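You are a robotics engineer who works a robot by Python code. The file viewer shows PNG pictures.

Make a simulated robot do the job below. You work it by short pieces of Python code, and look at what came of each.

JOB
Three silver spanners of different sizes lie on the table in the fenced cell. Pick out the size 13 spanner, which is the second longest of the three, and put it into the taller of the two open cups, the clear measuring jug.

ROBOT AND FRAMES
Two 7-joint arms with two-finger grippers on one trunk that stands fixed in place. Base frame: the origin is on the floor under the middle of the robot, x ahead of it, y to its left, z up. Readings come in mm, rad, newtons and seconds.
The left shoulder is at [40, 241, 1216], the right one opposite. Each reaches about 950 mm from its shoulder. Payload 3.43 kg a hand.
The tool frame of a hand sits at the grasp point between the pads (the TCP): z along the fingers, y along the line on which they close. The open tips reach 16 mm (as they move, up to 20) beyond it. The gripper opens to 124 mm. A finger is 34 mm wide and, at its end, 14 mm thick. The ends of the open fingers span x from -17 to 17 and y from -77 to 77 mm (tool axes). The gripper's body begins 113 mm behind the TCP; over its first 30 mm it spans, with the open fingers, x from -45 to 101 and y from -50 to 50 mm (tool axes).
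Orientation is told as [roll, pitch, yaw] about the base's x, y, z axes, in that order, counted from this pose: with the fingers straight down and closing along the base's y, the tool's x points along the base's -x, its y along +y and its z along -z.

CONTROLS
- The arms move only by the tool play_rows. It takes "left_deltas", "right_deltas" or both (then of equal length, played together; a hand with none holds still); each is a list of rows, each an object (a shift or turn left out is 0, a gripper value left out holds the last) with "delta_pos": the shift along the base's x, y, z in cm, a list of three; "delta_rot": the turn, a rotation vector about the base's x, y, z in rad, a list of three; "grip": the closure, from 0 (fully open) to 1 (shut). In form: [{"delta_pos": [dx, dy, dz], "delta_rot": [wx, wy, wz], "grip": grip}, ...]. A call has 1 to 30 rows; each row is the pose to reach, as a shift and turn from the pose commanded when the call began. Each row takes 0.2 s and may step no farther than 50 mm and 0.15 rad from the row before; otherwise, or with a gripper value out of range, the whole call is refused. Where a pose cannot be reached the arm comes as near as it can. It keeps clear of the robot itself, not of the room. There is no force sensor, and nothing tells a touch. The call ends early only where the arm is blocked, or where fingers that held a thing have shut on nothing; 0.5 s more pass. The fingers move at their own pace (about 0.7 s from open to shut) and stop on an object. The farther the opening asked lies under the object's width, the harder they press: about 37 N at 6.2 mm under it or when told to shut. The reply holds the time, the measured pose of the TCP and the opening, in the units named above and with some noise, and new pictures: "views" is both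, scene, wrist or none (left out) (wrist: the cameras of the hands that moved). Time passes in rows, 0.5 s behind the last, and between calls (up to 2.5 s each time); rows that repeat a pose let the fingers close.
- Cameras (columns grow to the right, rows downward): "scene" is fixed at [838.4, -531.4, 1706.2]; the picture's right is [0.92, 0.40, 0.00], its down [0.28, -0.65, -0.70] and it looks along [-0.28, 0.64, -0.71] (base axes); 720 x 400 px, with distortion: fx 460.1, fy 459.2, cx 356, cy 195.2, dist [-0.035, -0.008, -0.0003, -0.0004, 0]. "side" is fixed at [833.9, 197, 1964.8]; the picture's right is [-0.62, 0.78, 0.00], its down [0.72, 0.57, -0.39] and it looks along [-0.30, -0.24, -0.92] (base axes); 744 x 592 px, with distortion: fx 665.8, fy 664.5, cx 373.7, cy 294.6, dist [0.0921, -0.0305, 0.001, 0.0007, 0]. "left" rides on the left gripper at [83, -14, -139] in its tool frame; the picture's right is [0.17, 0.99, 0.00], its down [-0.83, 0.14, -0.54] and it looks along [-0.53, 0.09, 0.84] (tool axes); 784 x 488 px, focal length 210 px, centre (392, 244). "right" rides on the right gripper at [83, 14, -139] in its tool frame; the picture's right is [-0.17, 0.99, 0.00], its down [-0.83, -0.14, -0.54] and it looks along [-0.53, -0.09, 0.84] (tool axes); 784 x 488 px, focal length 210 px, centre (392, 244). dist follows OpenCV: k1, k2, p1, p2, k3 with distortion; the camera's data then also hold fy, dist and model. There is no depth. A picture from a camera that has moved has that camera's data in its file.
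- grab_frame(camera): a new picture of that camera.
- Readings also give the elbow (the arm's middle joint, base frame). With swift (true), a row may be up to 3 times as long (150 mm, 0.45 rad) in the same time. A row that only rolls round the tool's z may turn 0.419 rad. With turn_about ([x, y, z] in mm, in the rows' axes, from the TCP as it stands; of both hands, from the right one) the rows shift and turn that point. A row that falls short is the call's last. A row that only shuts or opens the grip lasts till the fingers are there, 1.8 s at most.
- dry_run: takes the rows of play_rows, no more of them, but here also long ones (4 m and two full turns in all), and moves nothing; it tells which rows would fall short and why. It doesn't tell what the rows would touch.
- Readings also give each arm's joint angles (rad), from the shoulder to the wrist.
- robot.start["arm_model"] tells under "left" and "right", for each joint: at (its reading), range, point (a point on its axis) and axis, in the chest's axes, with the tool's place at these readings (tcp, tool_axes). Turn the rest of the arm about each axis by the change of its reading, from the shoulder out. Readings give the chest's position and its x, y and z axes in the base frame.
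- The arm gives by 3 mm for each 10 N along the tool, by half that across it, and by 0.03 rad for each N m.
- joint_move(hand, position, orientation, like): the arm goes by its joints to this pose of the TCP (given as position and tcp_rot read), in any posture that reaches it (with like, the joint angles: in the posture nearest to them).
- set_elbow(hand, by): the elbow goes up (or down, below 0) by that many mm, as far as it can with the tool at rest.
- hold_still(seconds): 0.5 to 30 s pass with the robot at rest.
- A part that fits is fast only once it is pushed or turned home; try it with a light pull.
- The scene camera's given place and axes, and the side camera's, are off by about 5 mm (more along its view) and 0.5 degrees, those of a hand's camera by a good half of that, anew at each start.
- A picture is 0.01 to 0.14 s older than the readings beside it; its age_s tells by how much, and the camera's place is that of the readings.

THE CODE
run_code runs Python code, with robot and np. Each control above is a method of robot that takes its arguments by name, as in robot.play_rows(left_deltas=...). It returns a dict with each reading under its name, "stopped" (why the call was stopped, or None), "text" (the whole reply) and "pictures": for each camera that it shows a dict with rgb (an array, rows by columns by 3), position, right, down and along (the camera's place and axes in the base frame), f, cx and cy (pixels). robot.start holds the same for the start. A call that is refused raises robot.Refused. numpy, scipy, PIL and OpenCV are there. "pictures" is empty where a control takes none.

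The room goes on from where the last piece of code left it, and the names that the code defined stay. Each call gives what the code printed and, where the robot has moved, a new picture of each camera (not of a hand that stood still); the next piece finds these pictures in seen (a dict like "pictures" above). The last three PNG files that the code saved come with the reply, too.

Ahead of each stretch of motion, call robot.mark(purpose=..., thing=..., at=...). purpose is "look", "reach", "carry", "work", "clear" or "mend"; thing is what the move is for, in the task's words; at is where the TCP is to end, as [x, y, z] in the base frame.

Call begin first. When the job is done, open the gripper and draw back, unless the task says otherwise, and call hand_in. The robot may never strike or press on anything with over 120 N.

Request:
begin()

```text
The code runs in /workdir/runs/start0.
t: 0.0
left_position: [294.0, 172.3, 1273.9]
left_tcp_rot: [-0.001, -0.001, 0.09]
left_grip_width: 124.1
left_joint angles: [2.257, 0.792, -1.346, 2.105, -1.662, 2.395, -2.454]
left_elbow: [250.5, 478.8, 1399.1]
right_position: [326.7, -93.8, 1316.2]
right_tcp_rot: [0.002, 0.0, 0.086]
right_grip_width: 124.1
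right_joint angles: [2.347, 0.545, -1.445, 1.847, -1.621, 2.334, -2.628]
right_elbow: [273.4, -404.9, 1448.1]
chest position: [0.5, 0.1, 1215.3]
chest axes: [[1.0, 0.0, 0.0], [0.0, 1.0, 0.0], [0.0, 0.0, 1.0]]
at 0 s; pictures: scene, right, left, side
```

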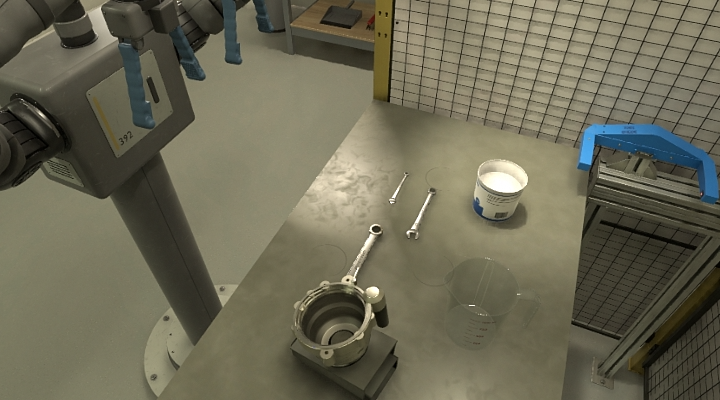

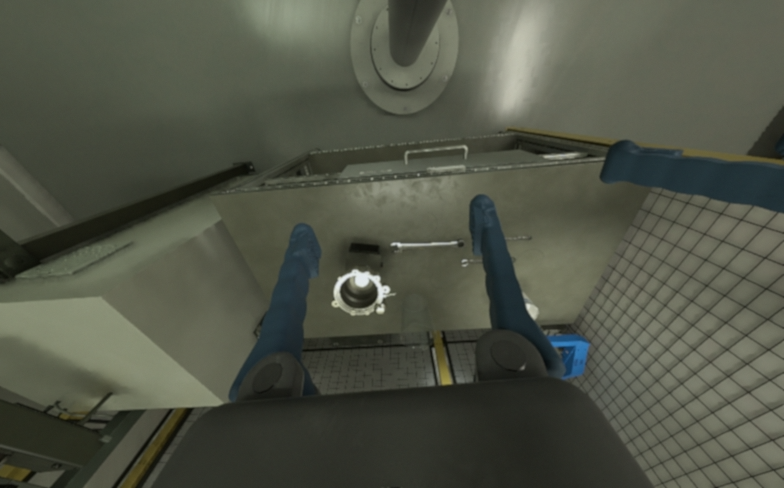

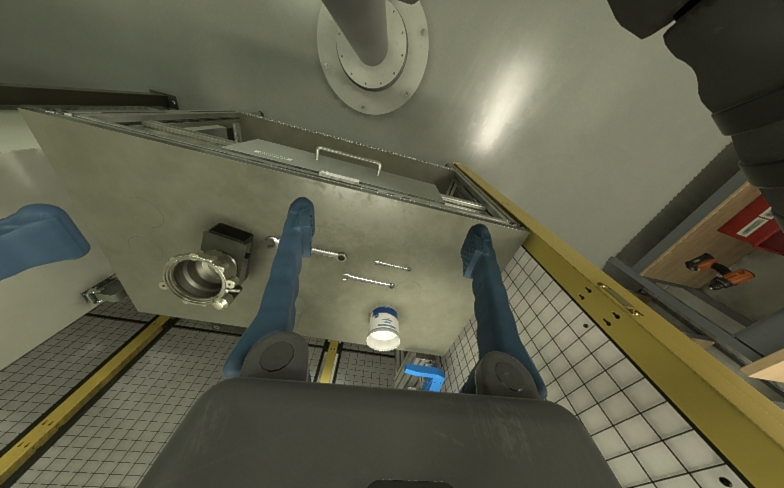

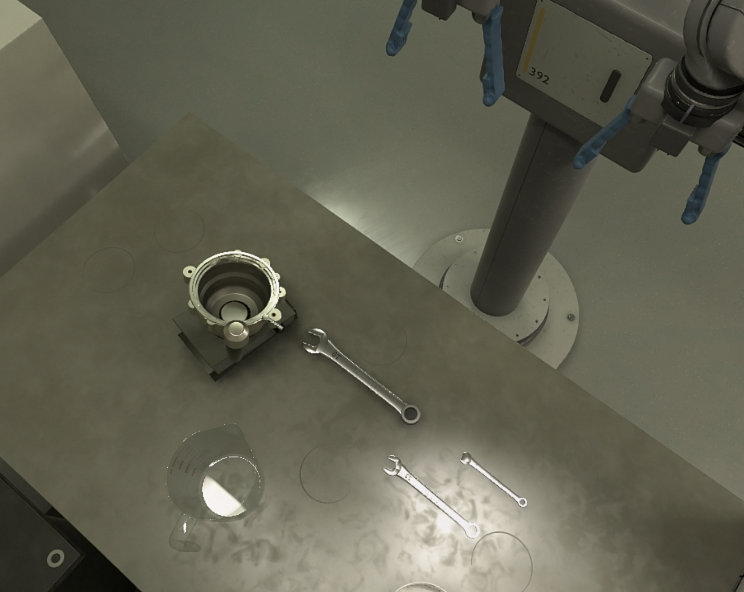

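```python
from PIL import Image
import cv2
S=robot.start
print(S.keys())
P=S['pictures']
for k,v in P.items():
    print(k,{a:(b if a!='rgb' else b.shape) for a,b in v.items()})
    Image.fromarray(v['rgb']).save(f'{k}0.png')
print(S['arm_model'])
def crop(pic,box,sc,name):
    im=Image.fromarray(pic['rgb']).crop(box)
    im=im.resize((im.width*sc,im.height*sc),Image.BICUBIC); im.save(name)
crop(P['side'],(140,390,320,570),6,'a.png')
crop(P['scene'],(420,230,570,370),7,'b.png')
crop(P['side'],(360,420,560,560),6,'c.png')
```

```text
dict_keys(['stopped', 'text', 't', 'left_position', 'left_tcp_rot', 'left_grip_width', 'left_joint angles', 'left_elbow', 'right_position', 'right_tcp_rot', 'right_grip_width', 'right_joint angles', 'right_elbow', 'chest position', 'chest axes', 'pictures', 'arm_model'])
scene {'position': array([ 838.4, -531.4, 1706.2]), 'right': array([0.9171, 0.3987, 0.    ]), 'down': array([ 0.2845, -0.6544, -0.7006]), 'along': array([-0.2793,  0.6425, -0.7136]), 'f': 460.1, 'cx': 356.0, 'cy': 195.2, 'fy': 459.2, 'dist': array([-0.035 , -0.008 , -0.0003, -0.0004,  0.    ]), 'model': 'radial', 'age_s': 0.09, 'rgb': (400, 720, 3)}
right {'position': array([ 242.3,  -88.1, 1456.8]), 'right': array([0.0794, 0.9969, 0.0031]), 'down': array([ 0.8396, -0.0685,  0.5388]), 'along': array([ 0.5373, -0.0402, -0.8424]), 'f': 210.5, 'cx': 392.0, 'cy': 244.0, 'age_s': 0.089, 'rgb': (488, 784, 3)}
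left {'position': array([ 211.2,  151.4, 1413.5]), 'right': array([-0.2537,  0.9673, -0.001 ]), 'down': array([0.8156, 0.2145, 0.5374]), 'along': array([ 0.52  ,  0.1355, -0.8433]), 'f': 210.5, 'cx': 392.0, 'cy': 244.0, 'age_s': 0.109, 'rgb': (488, 784, 3)}
side {'position': array([ 833.9,  197. , 1964.8]), 'right': array([-0.6199,  0.7846,  0.    ]), 'down': array([ 0.7235,  0.5716, -0.387 ]), 'along': array([-0.3036, -0.2399, -0.9221]), 'f': 665.8, 'cx': 373.7, 'cy': 294.6, 'fy': 664.5, 'dist': array([ 0.0921, -0.0305,  0.001 ,  0.0007,  0.    ]), 'model': 'radial', 'age_s': 0.084, 'rgb': (592, 744, 3)}
{'left': {'at': [2.25619, 0.79238, -1.34495, 2.10487, -1.66068, 2.39407, -2.45323], 'range': [[-1.15192, 2.96706], [-0.40143, 2.56563], [-2.56563, 2.56563], [0.03491, 2.51327], [-2.86234, 2.86234], [-2.86234, 2.86234], [-3.00197, 3.00197]], 'point': [[40.0, 168.3, 0.0], [40.0, 241.2, 0.0], [99.7, 319.5, 48.8], [251.5, 480.7, 181.9], [279.2, 387.6, 235.7], [293.6, 172.4, 303.8], [293.6, 172.3, 248.8]], 'axis': [[0.0, -1.0, 0.0], [-0.6329, 0.0, 0.7742], [-0.5436, -0.712, -0.4444], [0.7403, -0.1572, -0.6537], [-0.0638, 0.9515, -0.301], [0.4877, 0.7163, 0.4991], [0.0003, 0.0013, 1.0]], 'slides': [False, False, False, False, False, False, False], 'tcp': [293.5, 172.0, 58.8], 'tool_axes': [[-0.9959, -0.0902, 0.0004], [-0.0902, 0.9959, -0.0013], [-0.0003, -0.0013, -1.0]]}, 'right': {'at': [2.34729, 0.54524, -1.44548, 1.84603, -1.62106, 2.33351, -2.62881], 'range': [[-1.15192, 2.96706], [-0.40143, 2.56563], [-2.56563, 2.56563], [0.03491, 2.51327], [-2.86234, 2.86234], [-2.86234, 2.86234], [-3.00197, 3.00197]], 'point': [[40.0, -168.4, 0.0], [40.0, -241.3, 0.0], [107.0, -298.2, 65.8], [272.1, -404.7, 233.5], [303.8, -311.1, 284.1], [327.2, -94.5, 345.2], [327.1, -94.4, 290.2]],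 'axis': [[0.0, -1.0, 0.0], [0.7008, 0.0, -0.7134], [0.61, -0.5186, 0.5992], [-0.7416, -0.1069, 0.6623], [0.1031, 0.9573, 0.27], [-0.4894, 0.7157, -0.4982], [-0.0006, 0.0023, -1.0]], 'slides': [False, False, False, False, False, False, False], 'tcp': [327.0, -94.0, 100.2], 'tool_axes': [[-0.9962, -0.0873, 0.0004], [-0.0873, 0.9962, 0.0024], [-0.0006, 0.0023, -1.0]]}}
at 0 s; pictures: a.png, b.png, c.png
```

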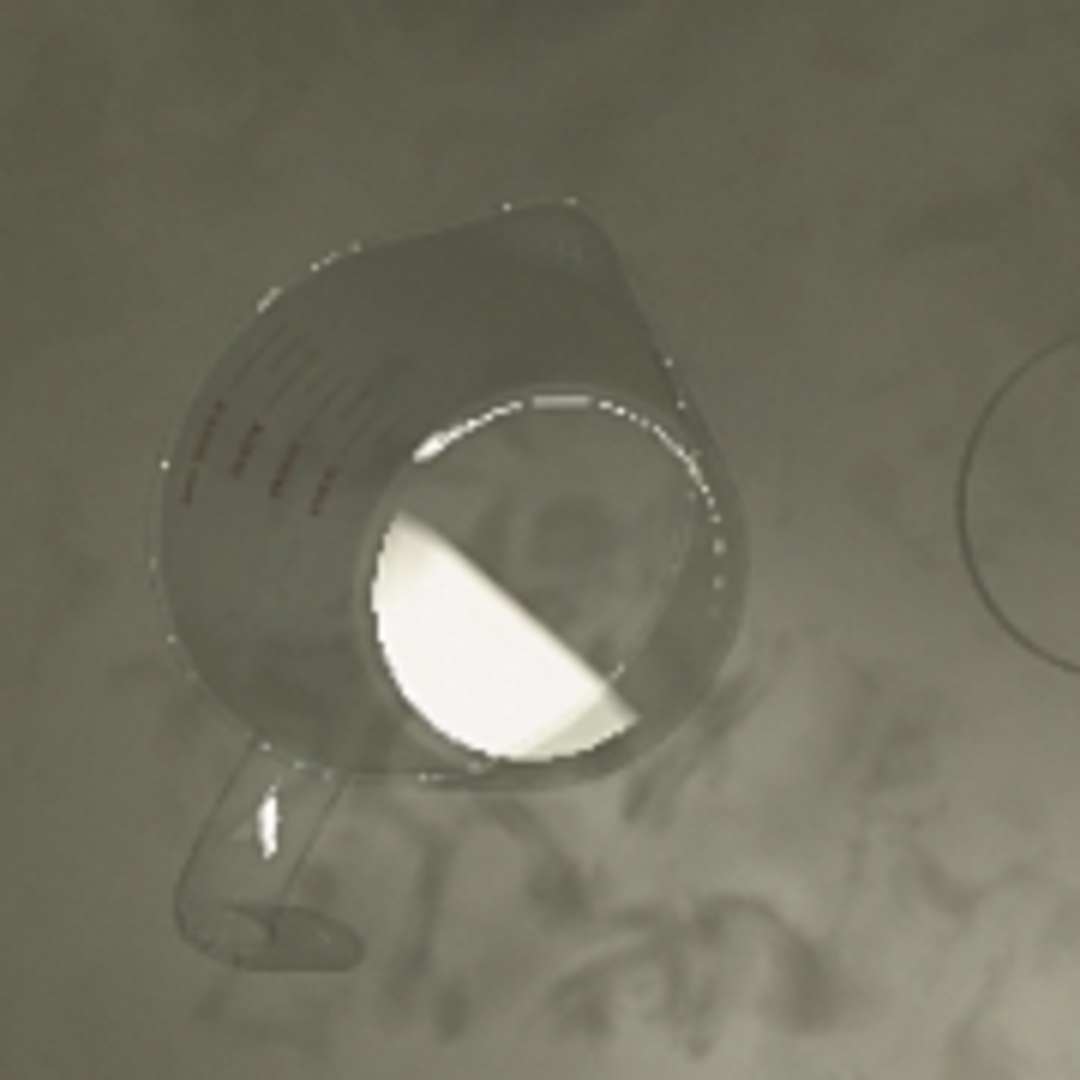

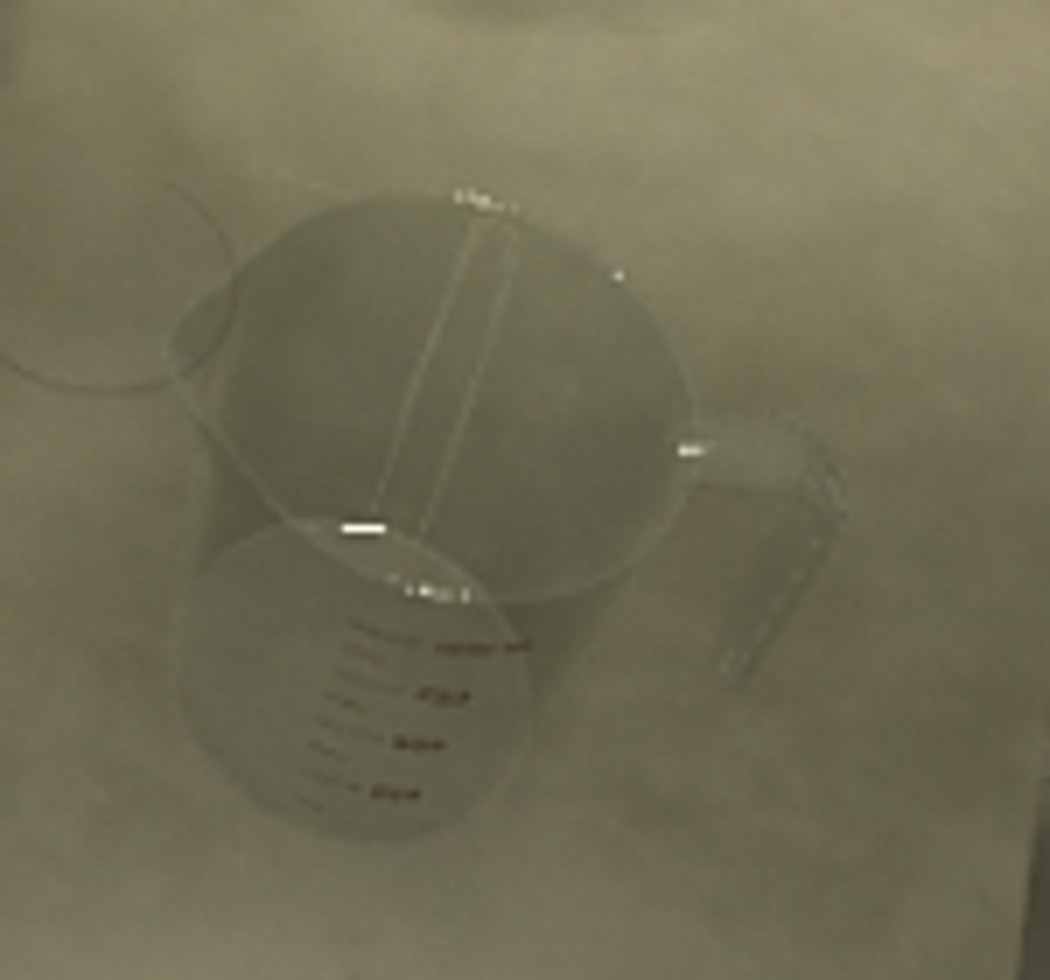

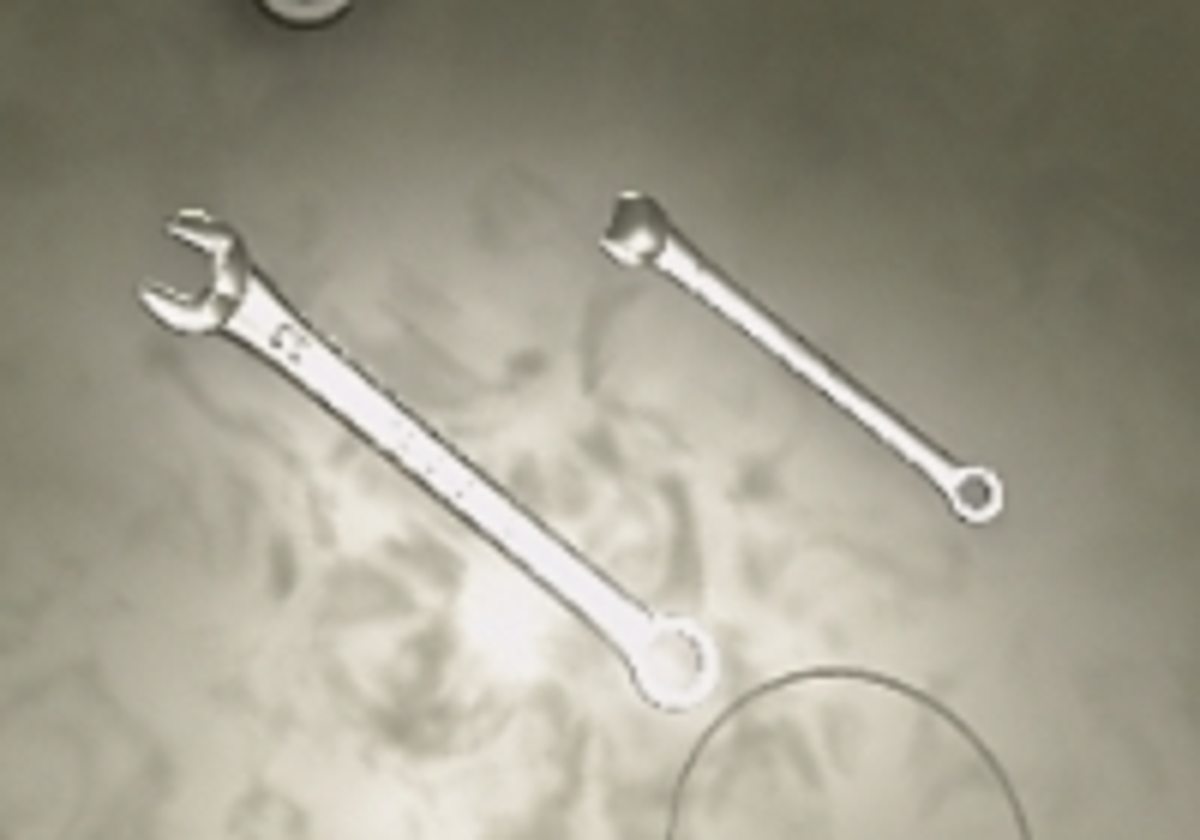

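```python
crop(P['scene'],(330,155,460,295),8,'a.png')
crop(P['left'],(255,220,425,320),7,'b.png')
crop(P['right'],(375,215,545,335),7,'c.png')
```

```text
at 0 s; pictures: a.png, b.png, c.png
```

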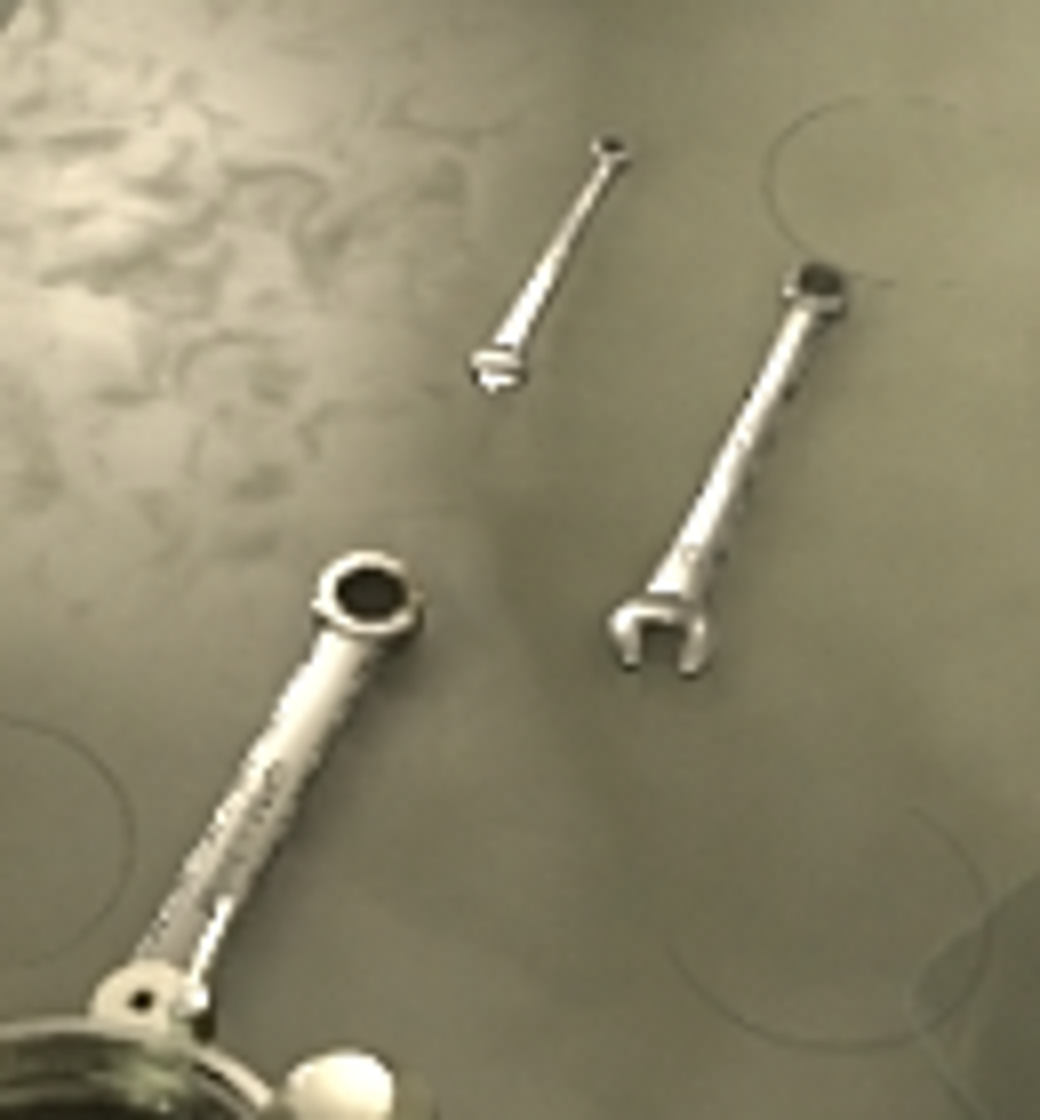

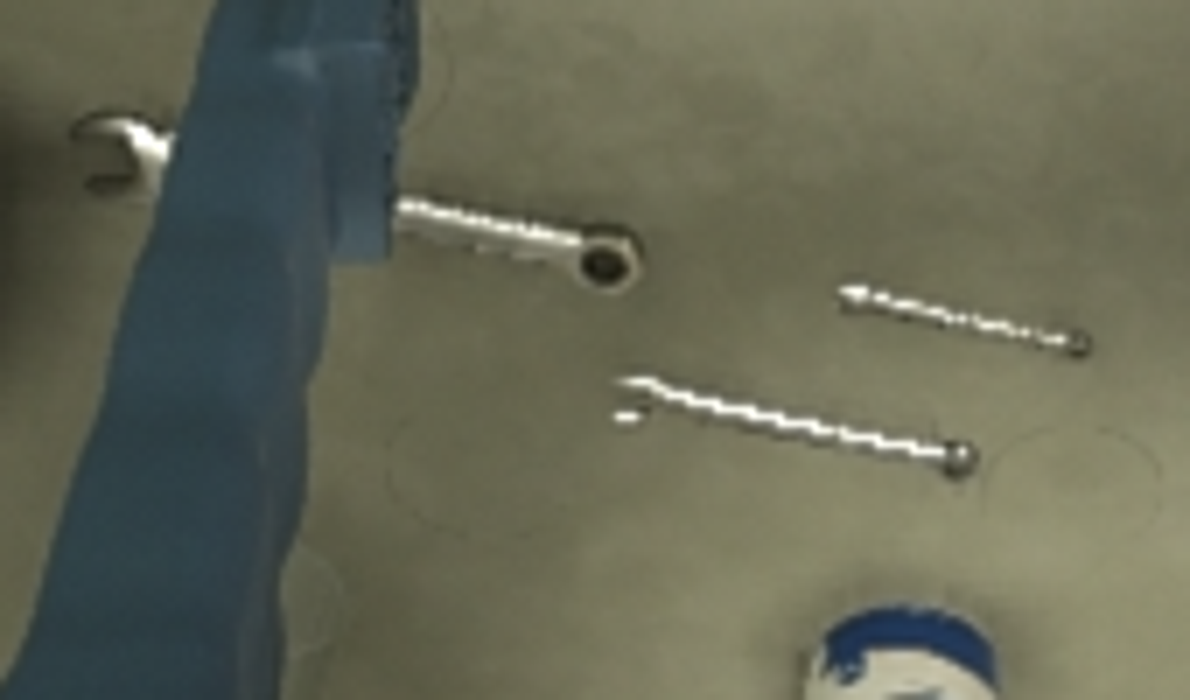

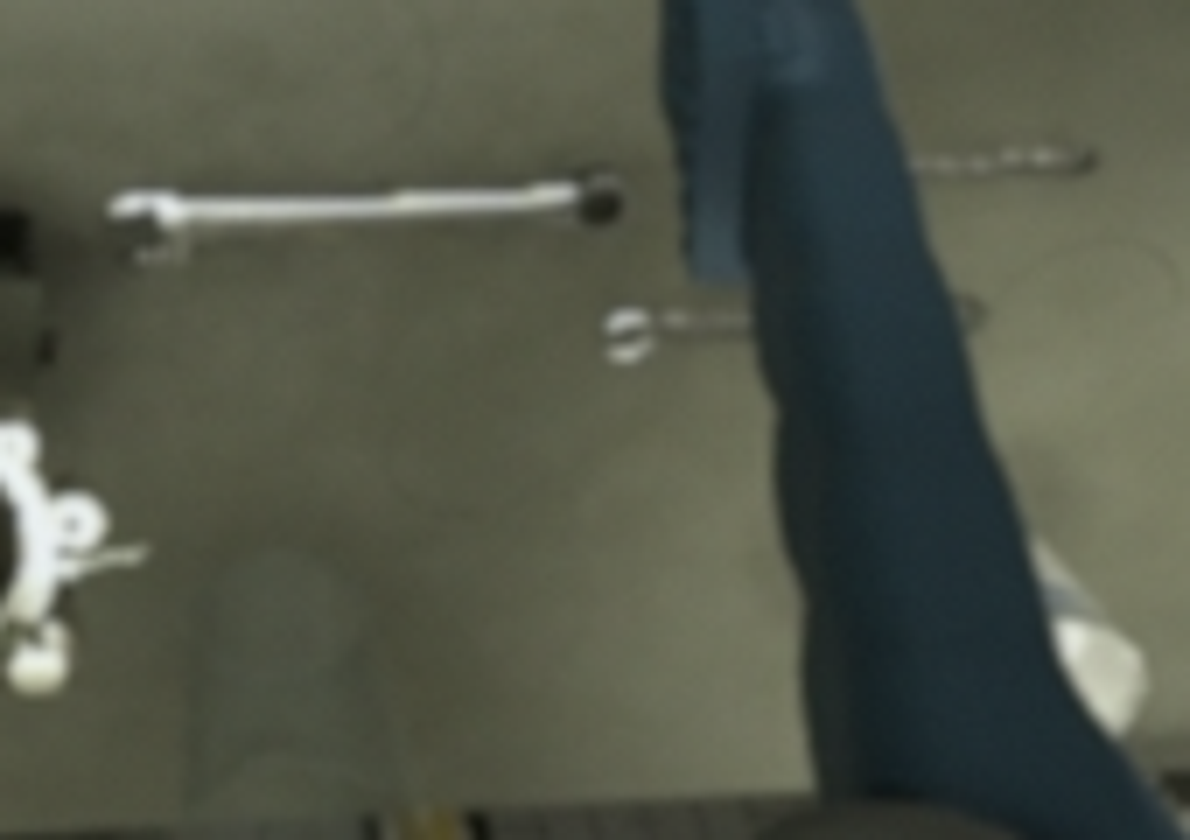

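```python
from scipy.optimize import least_squares
from scipy.spatial.transform import Rotation as Rot
def Kd(p):
    return np.array([[p['f'],0,p['cx']],[0,p.get('fy',p['f']),p['cy']],[0,0,1.]]), np.array(p.get('dist',np.zeros(5)),float)
def Rm(p): return np.array([p['right'],p['down'],p['along']],float)
def ray(p,uv):
    K,d=Kd(p)
    n=cv2.undistortPoints(np.array([[uv]],float),K,d)[0,0]
    v=Rm(p).T@np.array([n[0],n[1],1]); return np.array(p['position'],float),v/np.linalg.norm(v)
def proj(p,X):
    K,d=Kd(p); X=np.atleast_2d(np.array(X,float))
    c=(X-p['position'])@Rm(p).T
    return cv2.projectPoints(c,np.zeros(3),np.zeros(3),K,d)[0][:,0]
def tri(obs):
    A=np.zeros((3,3));b=np.zeros(3)
    for p,uv in obs:
        o,v=ray(p,uv);M=np.eye(3)-np.outer(v,v);A+=M;b+=M@o
    X=np.linalg.solve(A,b)
    return X,[np.round(proj(p,X)[0]-uv,1) for p,uv in obs]
def onz(p,uv,z):
    o,v=ray(p,uv);return o+v*(z-o[2])/v[2]
def c(x0,y0,s): return lambda X,Y:np.array([x0+X/s,y0+Y/s])
sd=c(360,420,6); sc=c(330,155,8); lf=c(255,220,7); rt=c(375,215,7)
pts={
'ring13':{'side':sd(675,663),'scene':sc(818,283),'left':lf(958,458)},
'jaw13':{'side':sd(212,281),'scene':sc(661,625),'left':lf(652,402),'right':rt(648,333)},
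'ringS':{'side':sd(975,493),'scene':sc(610,148),'left':lf(1076,343),'right':rt(1085,160)},
'ringL':{'side':np.array([411.3,413.8]),'scene':sc(368,592),'left':lf(606,263),'right':rt(600,203)},
}
for k,o in pts.items():
    print(k,tri([(P[c_],uv) for c_,uv in o.items()]))
    print('  fixed',tri([(P[c_],uv) for c_,uv in o.items() if c_ in('side','scene')]))
sj=c(140,390,6); cj=c(420,230,7)
print('spout',tri([(P['side'],sj(575,203)),(P['scene'],cj(165,355))]))
print('handle root',tri([(P['side'],sj(300,765)),(P['scene'],cj(698,450))]))
print('base',tri([(P['side'],sj(548,582)),(P['scene'],cj(357,682))]))
```

```text
ring13 (array([689.8256782 , 275.71446629, 901.83903921]), [array([2.7, 0.2]), array([-1.1,  2. ]), array([-0.1,  1.5])])
  fixed (array([693.07201321, 271.53812958, 913.6384442 ]), [array([ 0.2, -0.4]), array([0.3, 0.1])])
jaw13 (array([689.43812823, 129.51596683, 901.79715353]), [array([2. , 0.3]), array([-0.6,  1.2]), array([-0.3,  0.9]), array([-0.1, -0.1])])
  fixed (array([691.42816733, 127.24840658, 909.06782411]), [array([ 0.2, -0.3]), array([0.2, 0.1])])
ringS (array([609.66671018, 310.9618572 , 900.10130449]), [array([ 2., -0.]), array([-1.1,  1.6]), array([0.4, 1.5]), array([-0.3,  0. ])])
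  fixed (array([613.43116064, 307.51945869, 909.98826309]), [array([ 0.1, -0.1]), array([0.1, 0.1])])
ringL (array([610.00156446,  99.63840025, 909.11296126]), [array([1.6, 0.4]), array([-1.3,  1.8]), array([-0.3,  0.9]), array([0.7, 0.2])])
  fixed (array([613.32288018,  98.20218011, 918.57900042]), [array([-0.1,  0.1]), array([-0.1, -0. ])])
spout (array([ 799.65644221,  -69.4207964 , 1052.0563787 ]), [array([ 0.4, -0.5]), array([0.5, 0.2])])
handle root (array([ 924.57853642,  -36.07902415, 1039.41503943]), [array([ 0.3, -0.3]), array([0.4, 0.1])])
base (array([868.43402701, -50.53437464, 909.5374092 ]), [array([ 0.3, -0.4]), array([0.4, 0.1])])
at 0 s; pictures: none, as the robot has not moved
```

```python
crop(P['scene'],(100,0,290,140),6,'a.png')
crop(P['side'],(560,70,744,240),6,'b.png')
crop(P['left'],(210,180,560,400),4,'c.png')
```

```text
at 0 s; pictures: a.png, b.png, c.png
```

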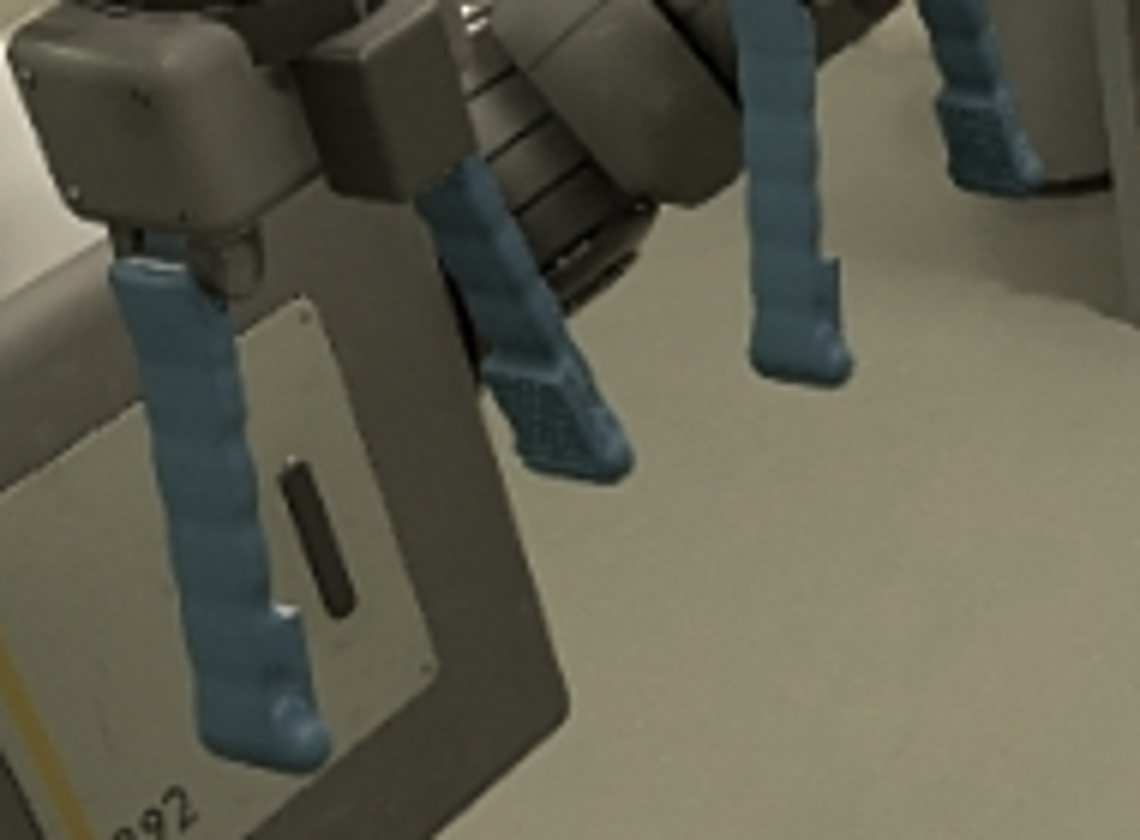

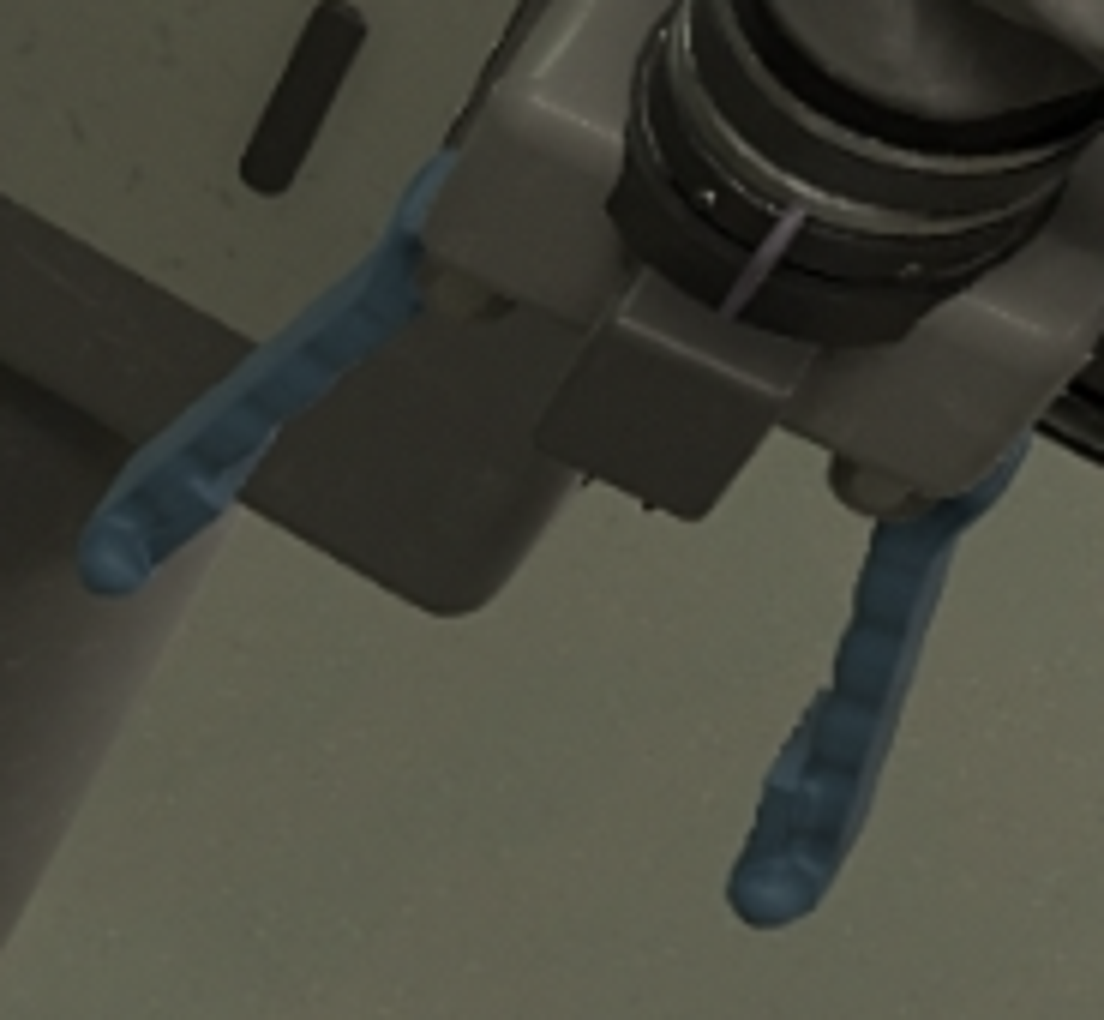

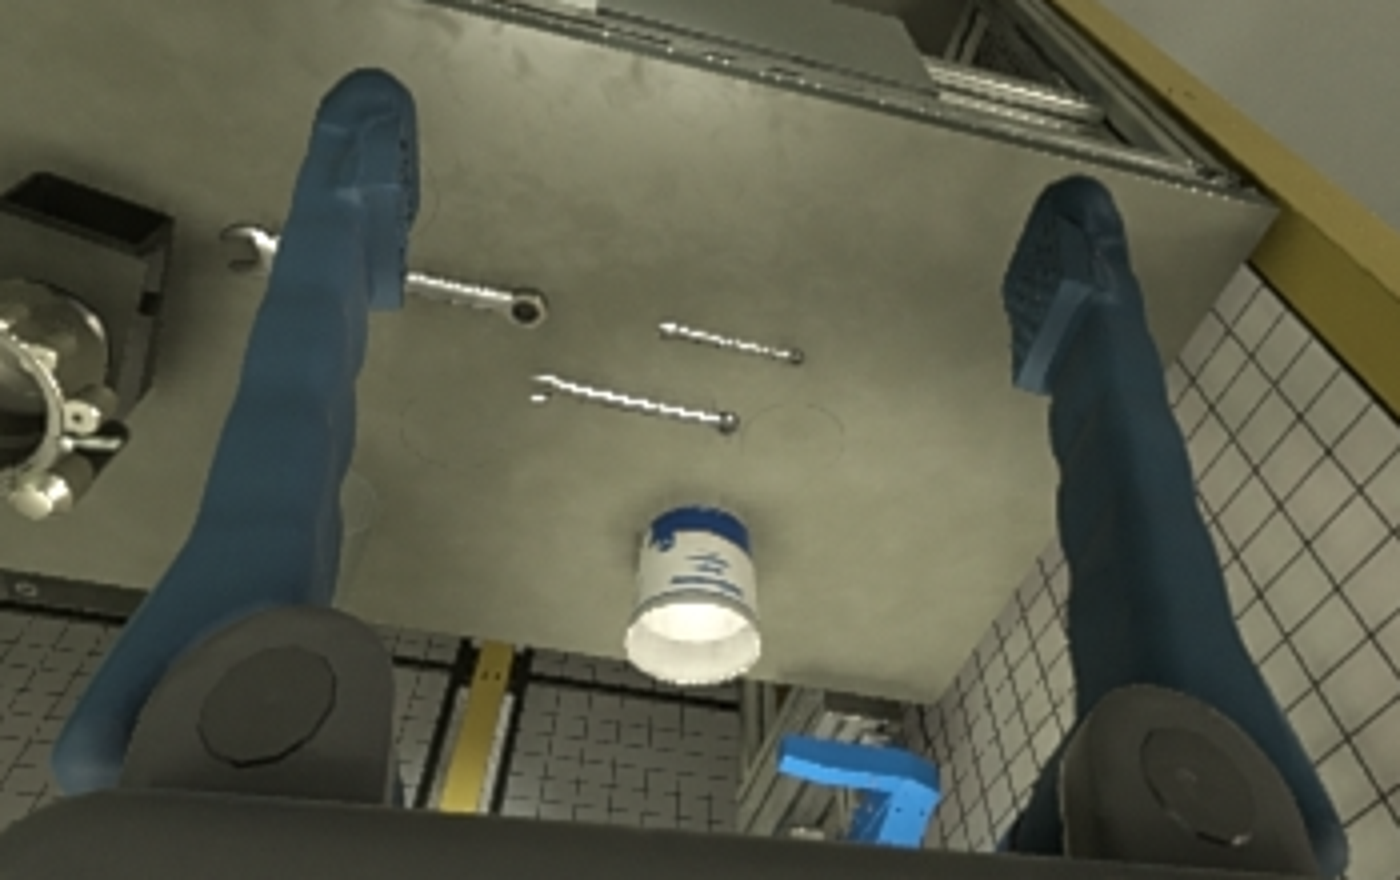

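```python
AM=S['arm_model']['left']; CH=np.array(S['chest position'])
def fk(q,full=False):
    R=np.eye(3);t=np.zeros(3);pp=[]
    for i in range(7):
        a=np.array(AM['axis'][i]);a=a/np.linalg.norm(a);p=np.array(AM['point'][i])
        pp.append(R@p+t+CH)
        Ri=Rot.from_rotvec(a*(q[i]-AM['at'][i])).as_matrix()
        t=t+R@(p-Ri@p);R=R@Ri
    X=R@np.array(AM['tcp'])+t+CH; T=R@np.array(AM['tool_axes']).T
    return (X,T,np.array(pp)) if full else (X,T)
R0=np.diag([-1.,1,-1])
def Rrpy(r): return Rot.from_euler('xyz',r).as_matrix()@R0
def rpy(R): return Rot.from_matrix(R@R0.T).as_euler('xyz')
p0=np.array(S['left_position']);Rs=Rrpy(S['left_tcp_rot'])
def row(p,R,pa,Ra,g=None):
    d={'delta_pos':list(map(float,(np.array(p)-pa)/10)),'delta_rot':list(map(float,Rot.from_matrix(R@Ra.T).as_rotvec()))}
    if g is not None:d['grip']=float(g)
    return d
Rg=Rrpy([0,0,np.pi/2])
Rj=Rrpy([0,-np.radians(65),np.radians(-19)])
print(Rj)
rows=[row([690,245,1000],Rg,p0,Rs),row([690,245,920],Rg,p0,Rs),row([690,245,1020],Rg,p0,Rs),row([860,-48,1210],Rj,p0,Rs),row([880,-54,1043],Rj,p0,Rs)]
r=robot.dry_run(left_deltas=rows);print(r['text'])
# averaged frames
AV={}
for cam in ['scene','side','left','right']:
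    fr=[robot.grab_frame(camera=cam)['pictures'][cam] for i in range(5)]
    d=dict(fr[0]);d['rgb']=np.mean([f['rgb'] for f in fr],0).round().astype(np.uint8)
    for k in['position','right','down','along']: d[k]=np.mean([f[k] for f in fr],0)
    AV[cam]=d; print(cam,[f['position'] for f in fr])
def crope(pic,box,sc,name,lo=1,hi=97):
    a=pic['rgb'][box[1]:box[3],box[0]:box[2]].astype(float)
    l,h=np.percentile(a,[lo,hi]);a=np.clip((a-l)/(h-l),0,1)*255
    im=Image.fromarray(a.astype(np.uint8));im.resize((im.width*sc,im.height*sc),Image.BICUBIC).save(name)
crop(AV['side'],(160,230,440,440),4,'a.png')
crop(AV['scene'],(275,260,415,400),8,'b.png')
crop(AV['left'],(145,210,285,320),8,'c.png')
```

```text
[[-3.99593417e-01  3.25568154e-01  8.56930848e-01]
 [ 1.37591048e-01  9.45518576e-01 -2.95064954e-01]
 [-9.06307787e-01 -2.77555756e-17 -4.22618262e-01]]
every row is in reach
scene [array([ 838.4, -531.4, 1706.2]), array([ 838.4, -531.4, 1706.2]), array([ 838.4, -531.4, 1706.2]), array([ 838.4, -531.4, 1706.2]), array([ 838.4, -531.4, 1706.2])]
side [array([ 833.9,  197. , 1964.8]), array([ 833.9,  197. , 1964.8]), array([ 833.9,  197. , 1964.8]), array([ 833.9,  197. , 1964.8]), array([ 833.9,  197. , 1964.8])]
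left [array([ 211.2,  151.4, 1413.5]), array([ 211.2,  151.4, 1413.5]), array([ 211.2,  151.4, 1413.5]), array([ 211.2,  151.4, 1413.5]), array([ 211.2,  151.4, 1413.5])]
right [array([ 242.3,  -88.1, 1456.8]), array([ 242.3,  -88.1, 1456.8]), array([ 242.3,  -88.1, 1456.8]), array([ 242.3,  -88.1, 1456.8]), array([ 242.3,  -88.1, 1456.8])]
at 0 s; pictures: scene, side, a.png, b.png, c.png
```

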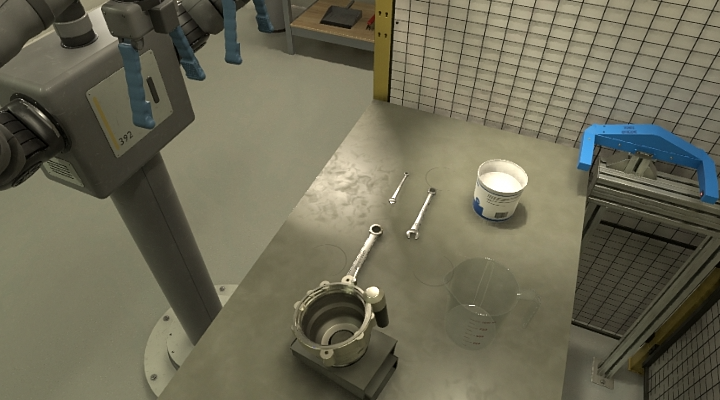

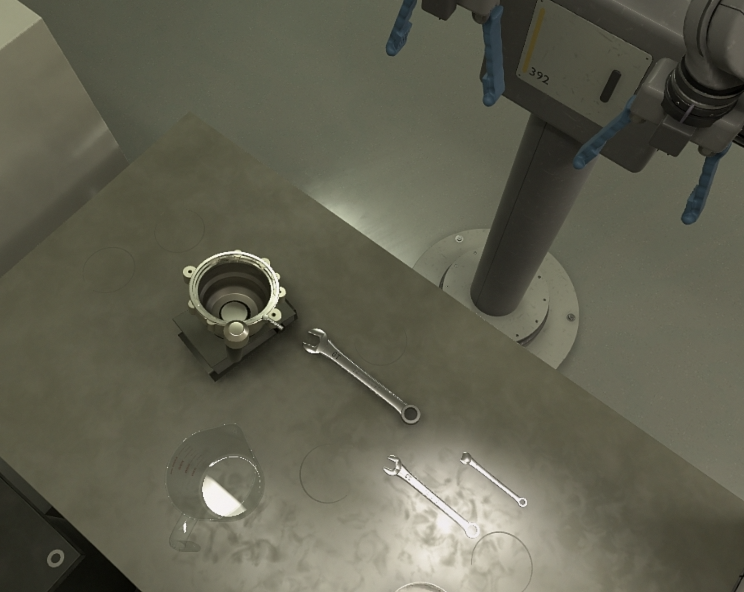

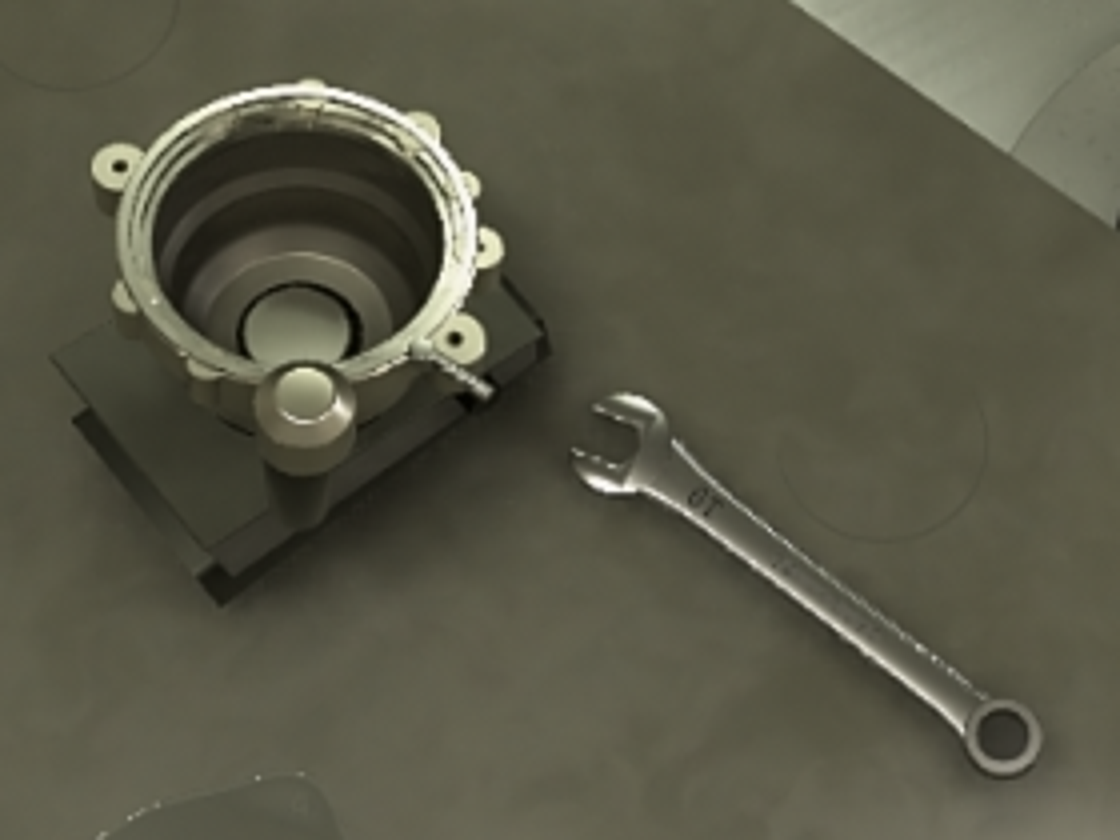

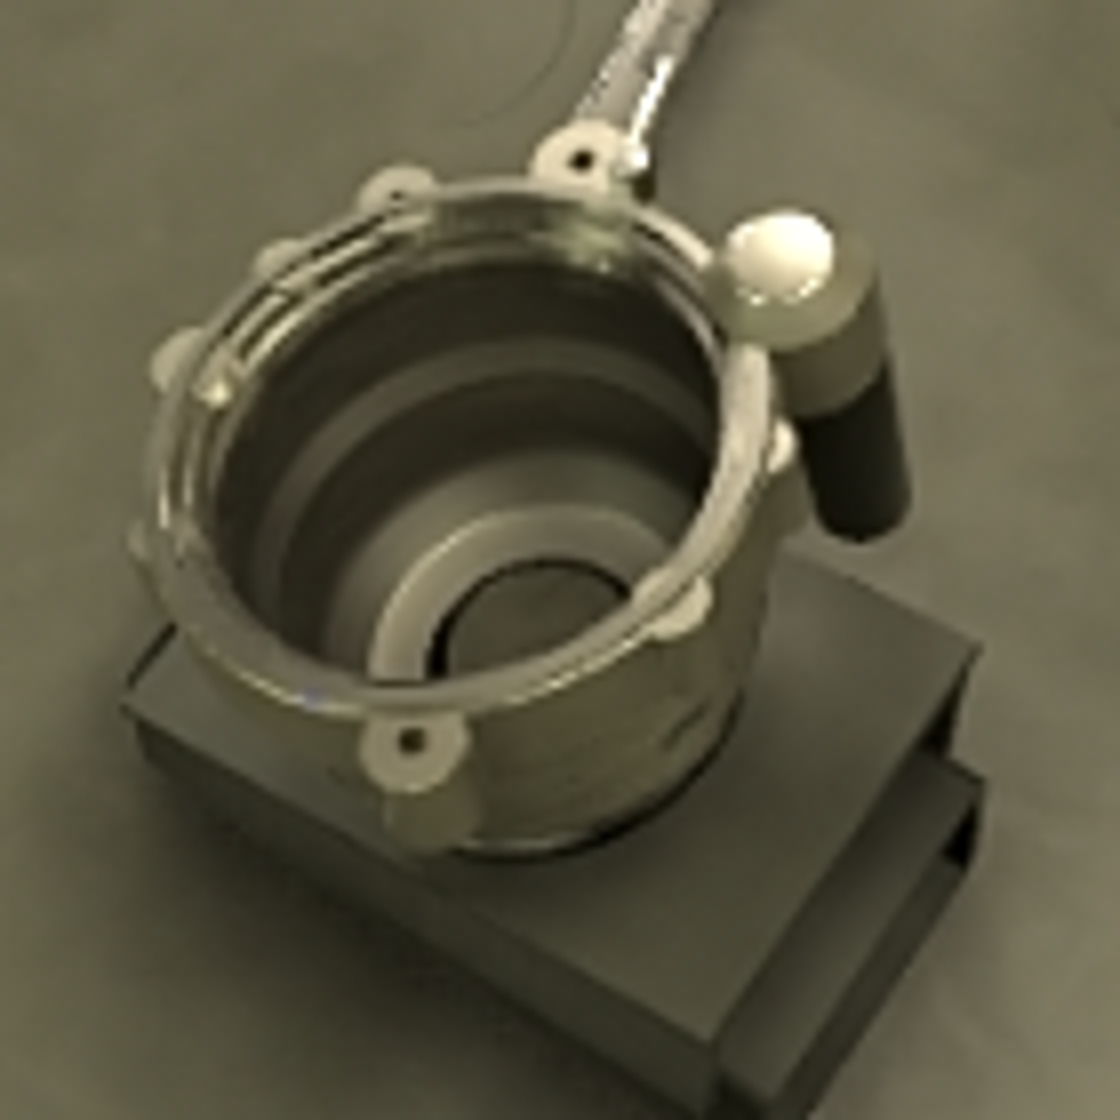

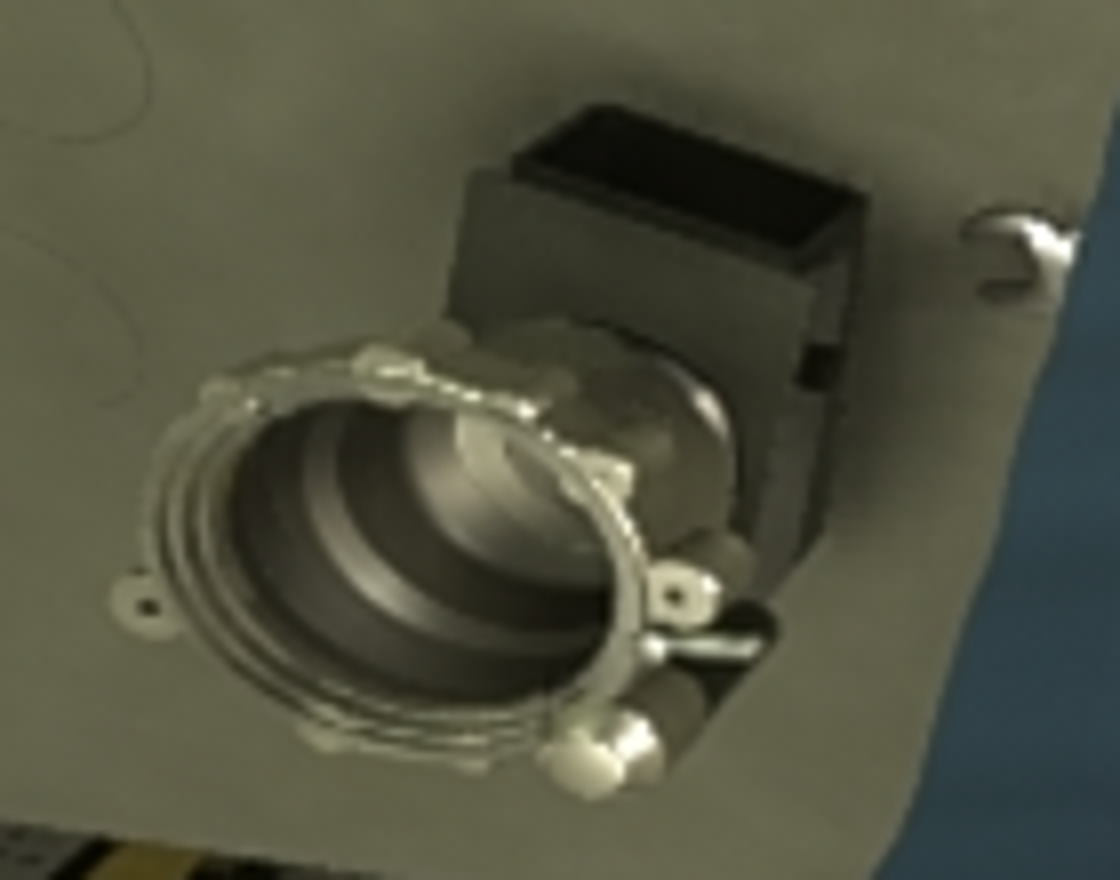

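```python
sh=c(160,230,4);ch=c(275,260,8);lh=c(145,210,8)
pts['ringL']['side']=sh(1003,737)
pts['lugA']={'side':sh(456,339),'scene':ch(582,159),'left':lh(674,595),'right':rt(73,524)}
pts['lugB']={'side':sh(120,166),'scene':ch(412,741),'left':lh(149,606)}
pts['knob']={'side':sh(304,394),'scene':ch(780,254),'left':lh(586,764),'right':rt(37,668)}
for k in['lugA','lugB','knob']: print(k,tri([(P[c_],uv) for c_,uv in pts[k].items()]))
print('corner',tri([(P['scene'],np.array([374,98])),(P['left'],np.array([530,232]))]))
print('cup rim',tri([(P['scene'],np.array([502,177])),(P['left'],np.array([383.3,340]))]))
print('jawL',onz(P['side'],sh(583,428),903))
def ease(n): 
    s=np.arange(1,n+1)/n; return 0.5-0.5*np.cos(np.pi*s)
def bez(C,s):
    C=[np.array(x,float) for x in C]
    while len(C)>1: C=[a*(1-s)+b*s for a,b in zip(C[:-1],C[1:])]
    return C[0]
def slerp(Ra,Rb,s): return Rot.from_rotvec(s*Rot.from_matrix(Rb@Ra.T).as_rotvec()).as_matrix()@Ra
pre=np.array([690,246,975.])
rows1=[row(bez([p0,[500,215,1265],[690,246,1150],pre],s),slerp(Rs,Rg,s),p0,Rs,0.66*min(1,s*1.2)) for s in ease(20)]
d=np.diff([[0,0,0]]+[r['delta_pos'] for r in rows1],axis=0);print(np.linalg.norm(d,axis=1).round(1))
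print(robot.dry_run(left_deltas=rows1)['text'])
```

```text
lugA (array([ 647.68666142, -134.31619214, 1047.55976493]), [array([1.5, 0.8]), array([-1.5,  2.1]), array([-1.1,  1.2]), array([0.9, 0. ])])
lugB (array([ 675.49075084, -270.5065469 , 1060.86744384]), [array([2.7, 1.6]), array([-1.4,  2. ]), array([-1.3,  1.4])])
knob (array([ 700.84308041, -153.24763767, 1070.60328147]), [array([2.3, 1. ]), array([-1.1,  2.4]), array([-1.6,  1.2]), array([0.8, 0. ])])
corner (array([398.98264116, 612.637571  , 888.68648381]), [array([-1.1,  1.5]), array([1.4, 1.5])])
cup rim (array([839.45099228, 286.92953788, 998.68576421]), [array([-0.5,  0.6]), array([0.3, 0.5])])
jawL [ 615.97061955 -120.90595062  903.        ]
[0.4 1.2 1.9 2.6 3.2 3.6 4.  4.3 4.4 4.3 4.2 3.9 3.7 3.3 2.9 2.5 2.1 1.5
 1.  0.3]
every row is in reach
at 0 s; pictures: scene, side
```

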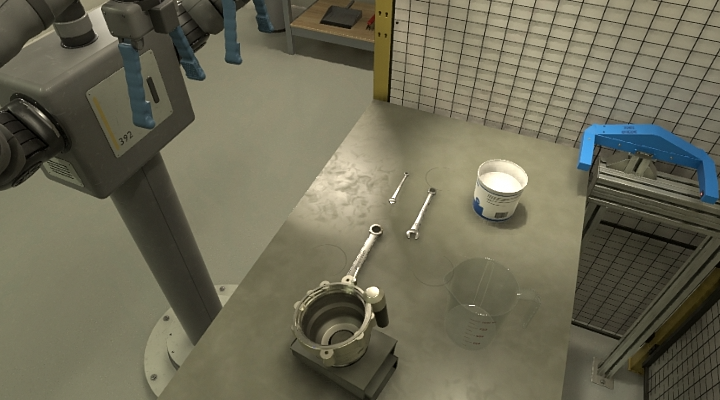

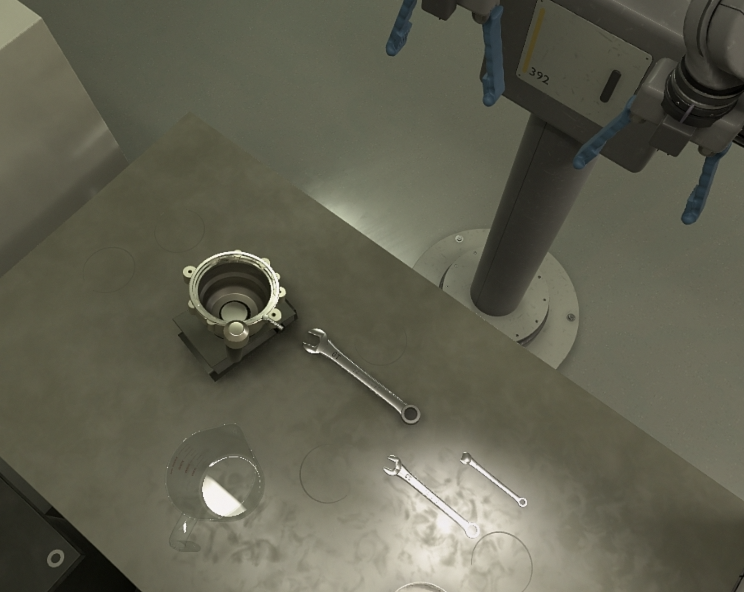

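```python
robot.mark(purpose='reach',thing='size 13 spanner',at=[690,246,975])
r1=robot.play_rows(left_deltas=rows1)
print(r1['text'])
cmdp,cmdR=pre.copy(),Rg.copy()
```

```text
t: 4.7
left_position: [689.2, 244.9, 975.6]
left_tcp_rot: [0.0, 0.003, 1.568]
left_grip_width: 41.7
left_joint angles: [1.595, 0.463, -1.609, 0.958, -2.143, 1.895, -1.684]
left_elbow: [382.0, 376.1, 1223.0]
right_position: [326.7, -93.8, 1316.2]
right_tcp_rot: [0.002, 0.0, 0.086]
right_grip_width: 124.1
right_joint angles: [2.347, 0.545, -1.445, 1.847, -1.621, 2.334, -2.628]
right_elbow: [273.4, -404.9, 1448.1]
left joints allow a turn about the tool's z of: [1.396, -4.887]
chest position: [0.5, 0.1, 1215.3]
chest axes: [[1.0, 0.0, 0.0], [0.0, 1.0, 0.0], [0.0, 0.0, 1.0]]
at 5 s; pictures: scene, left, side
```

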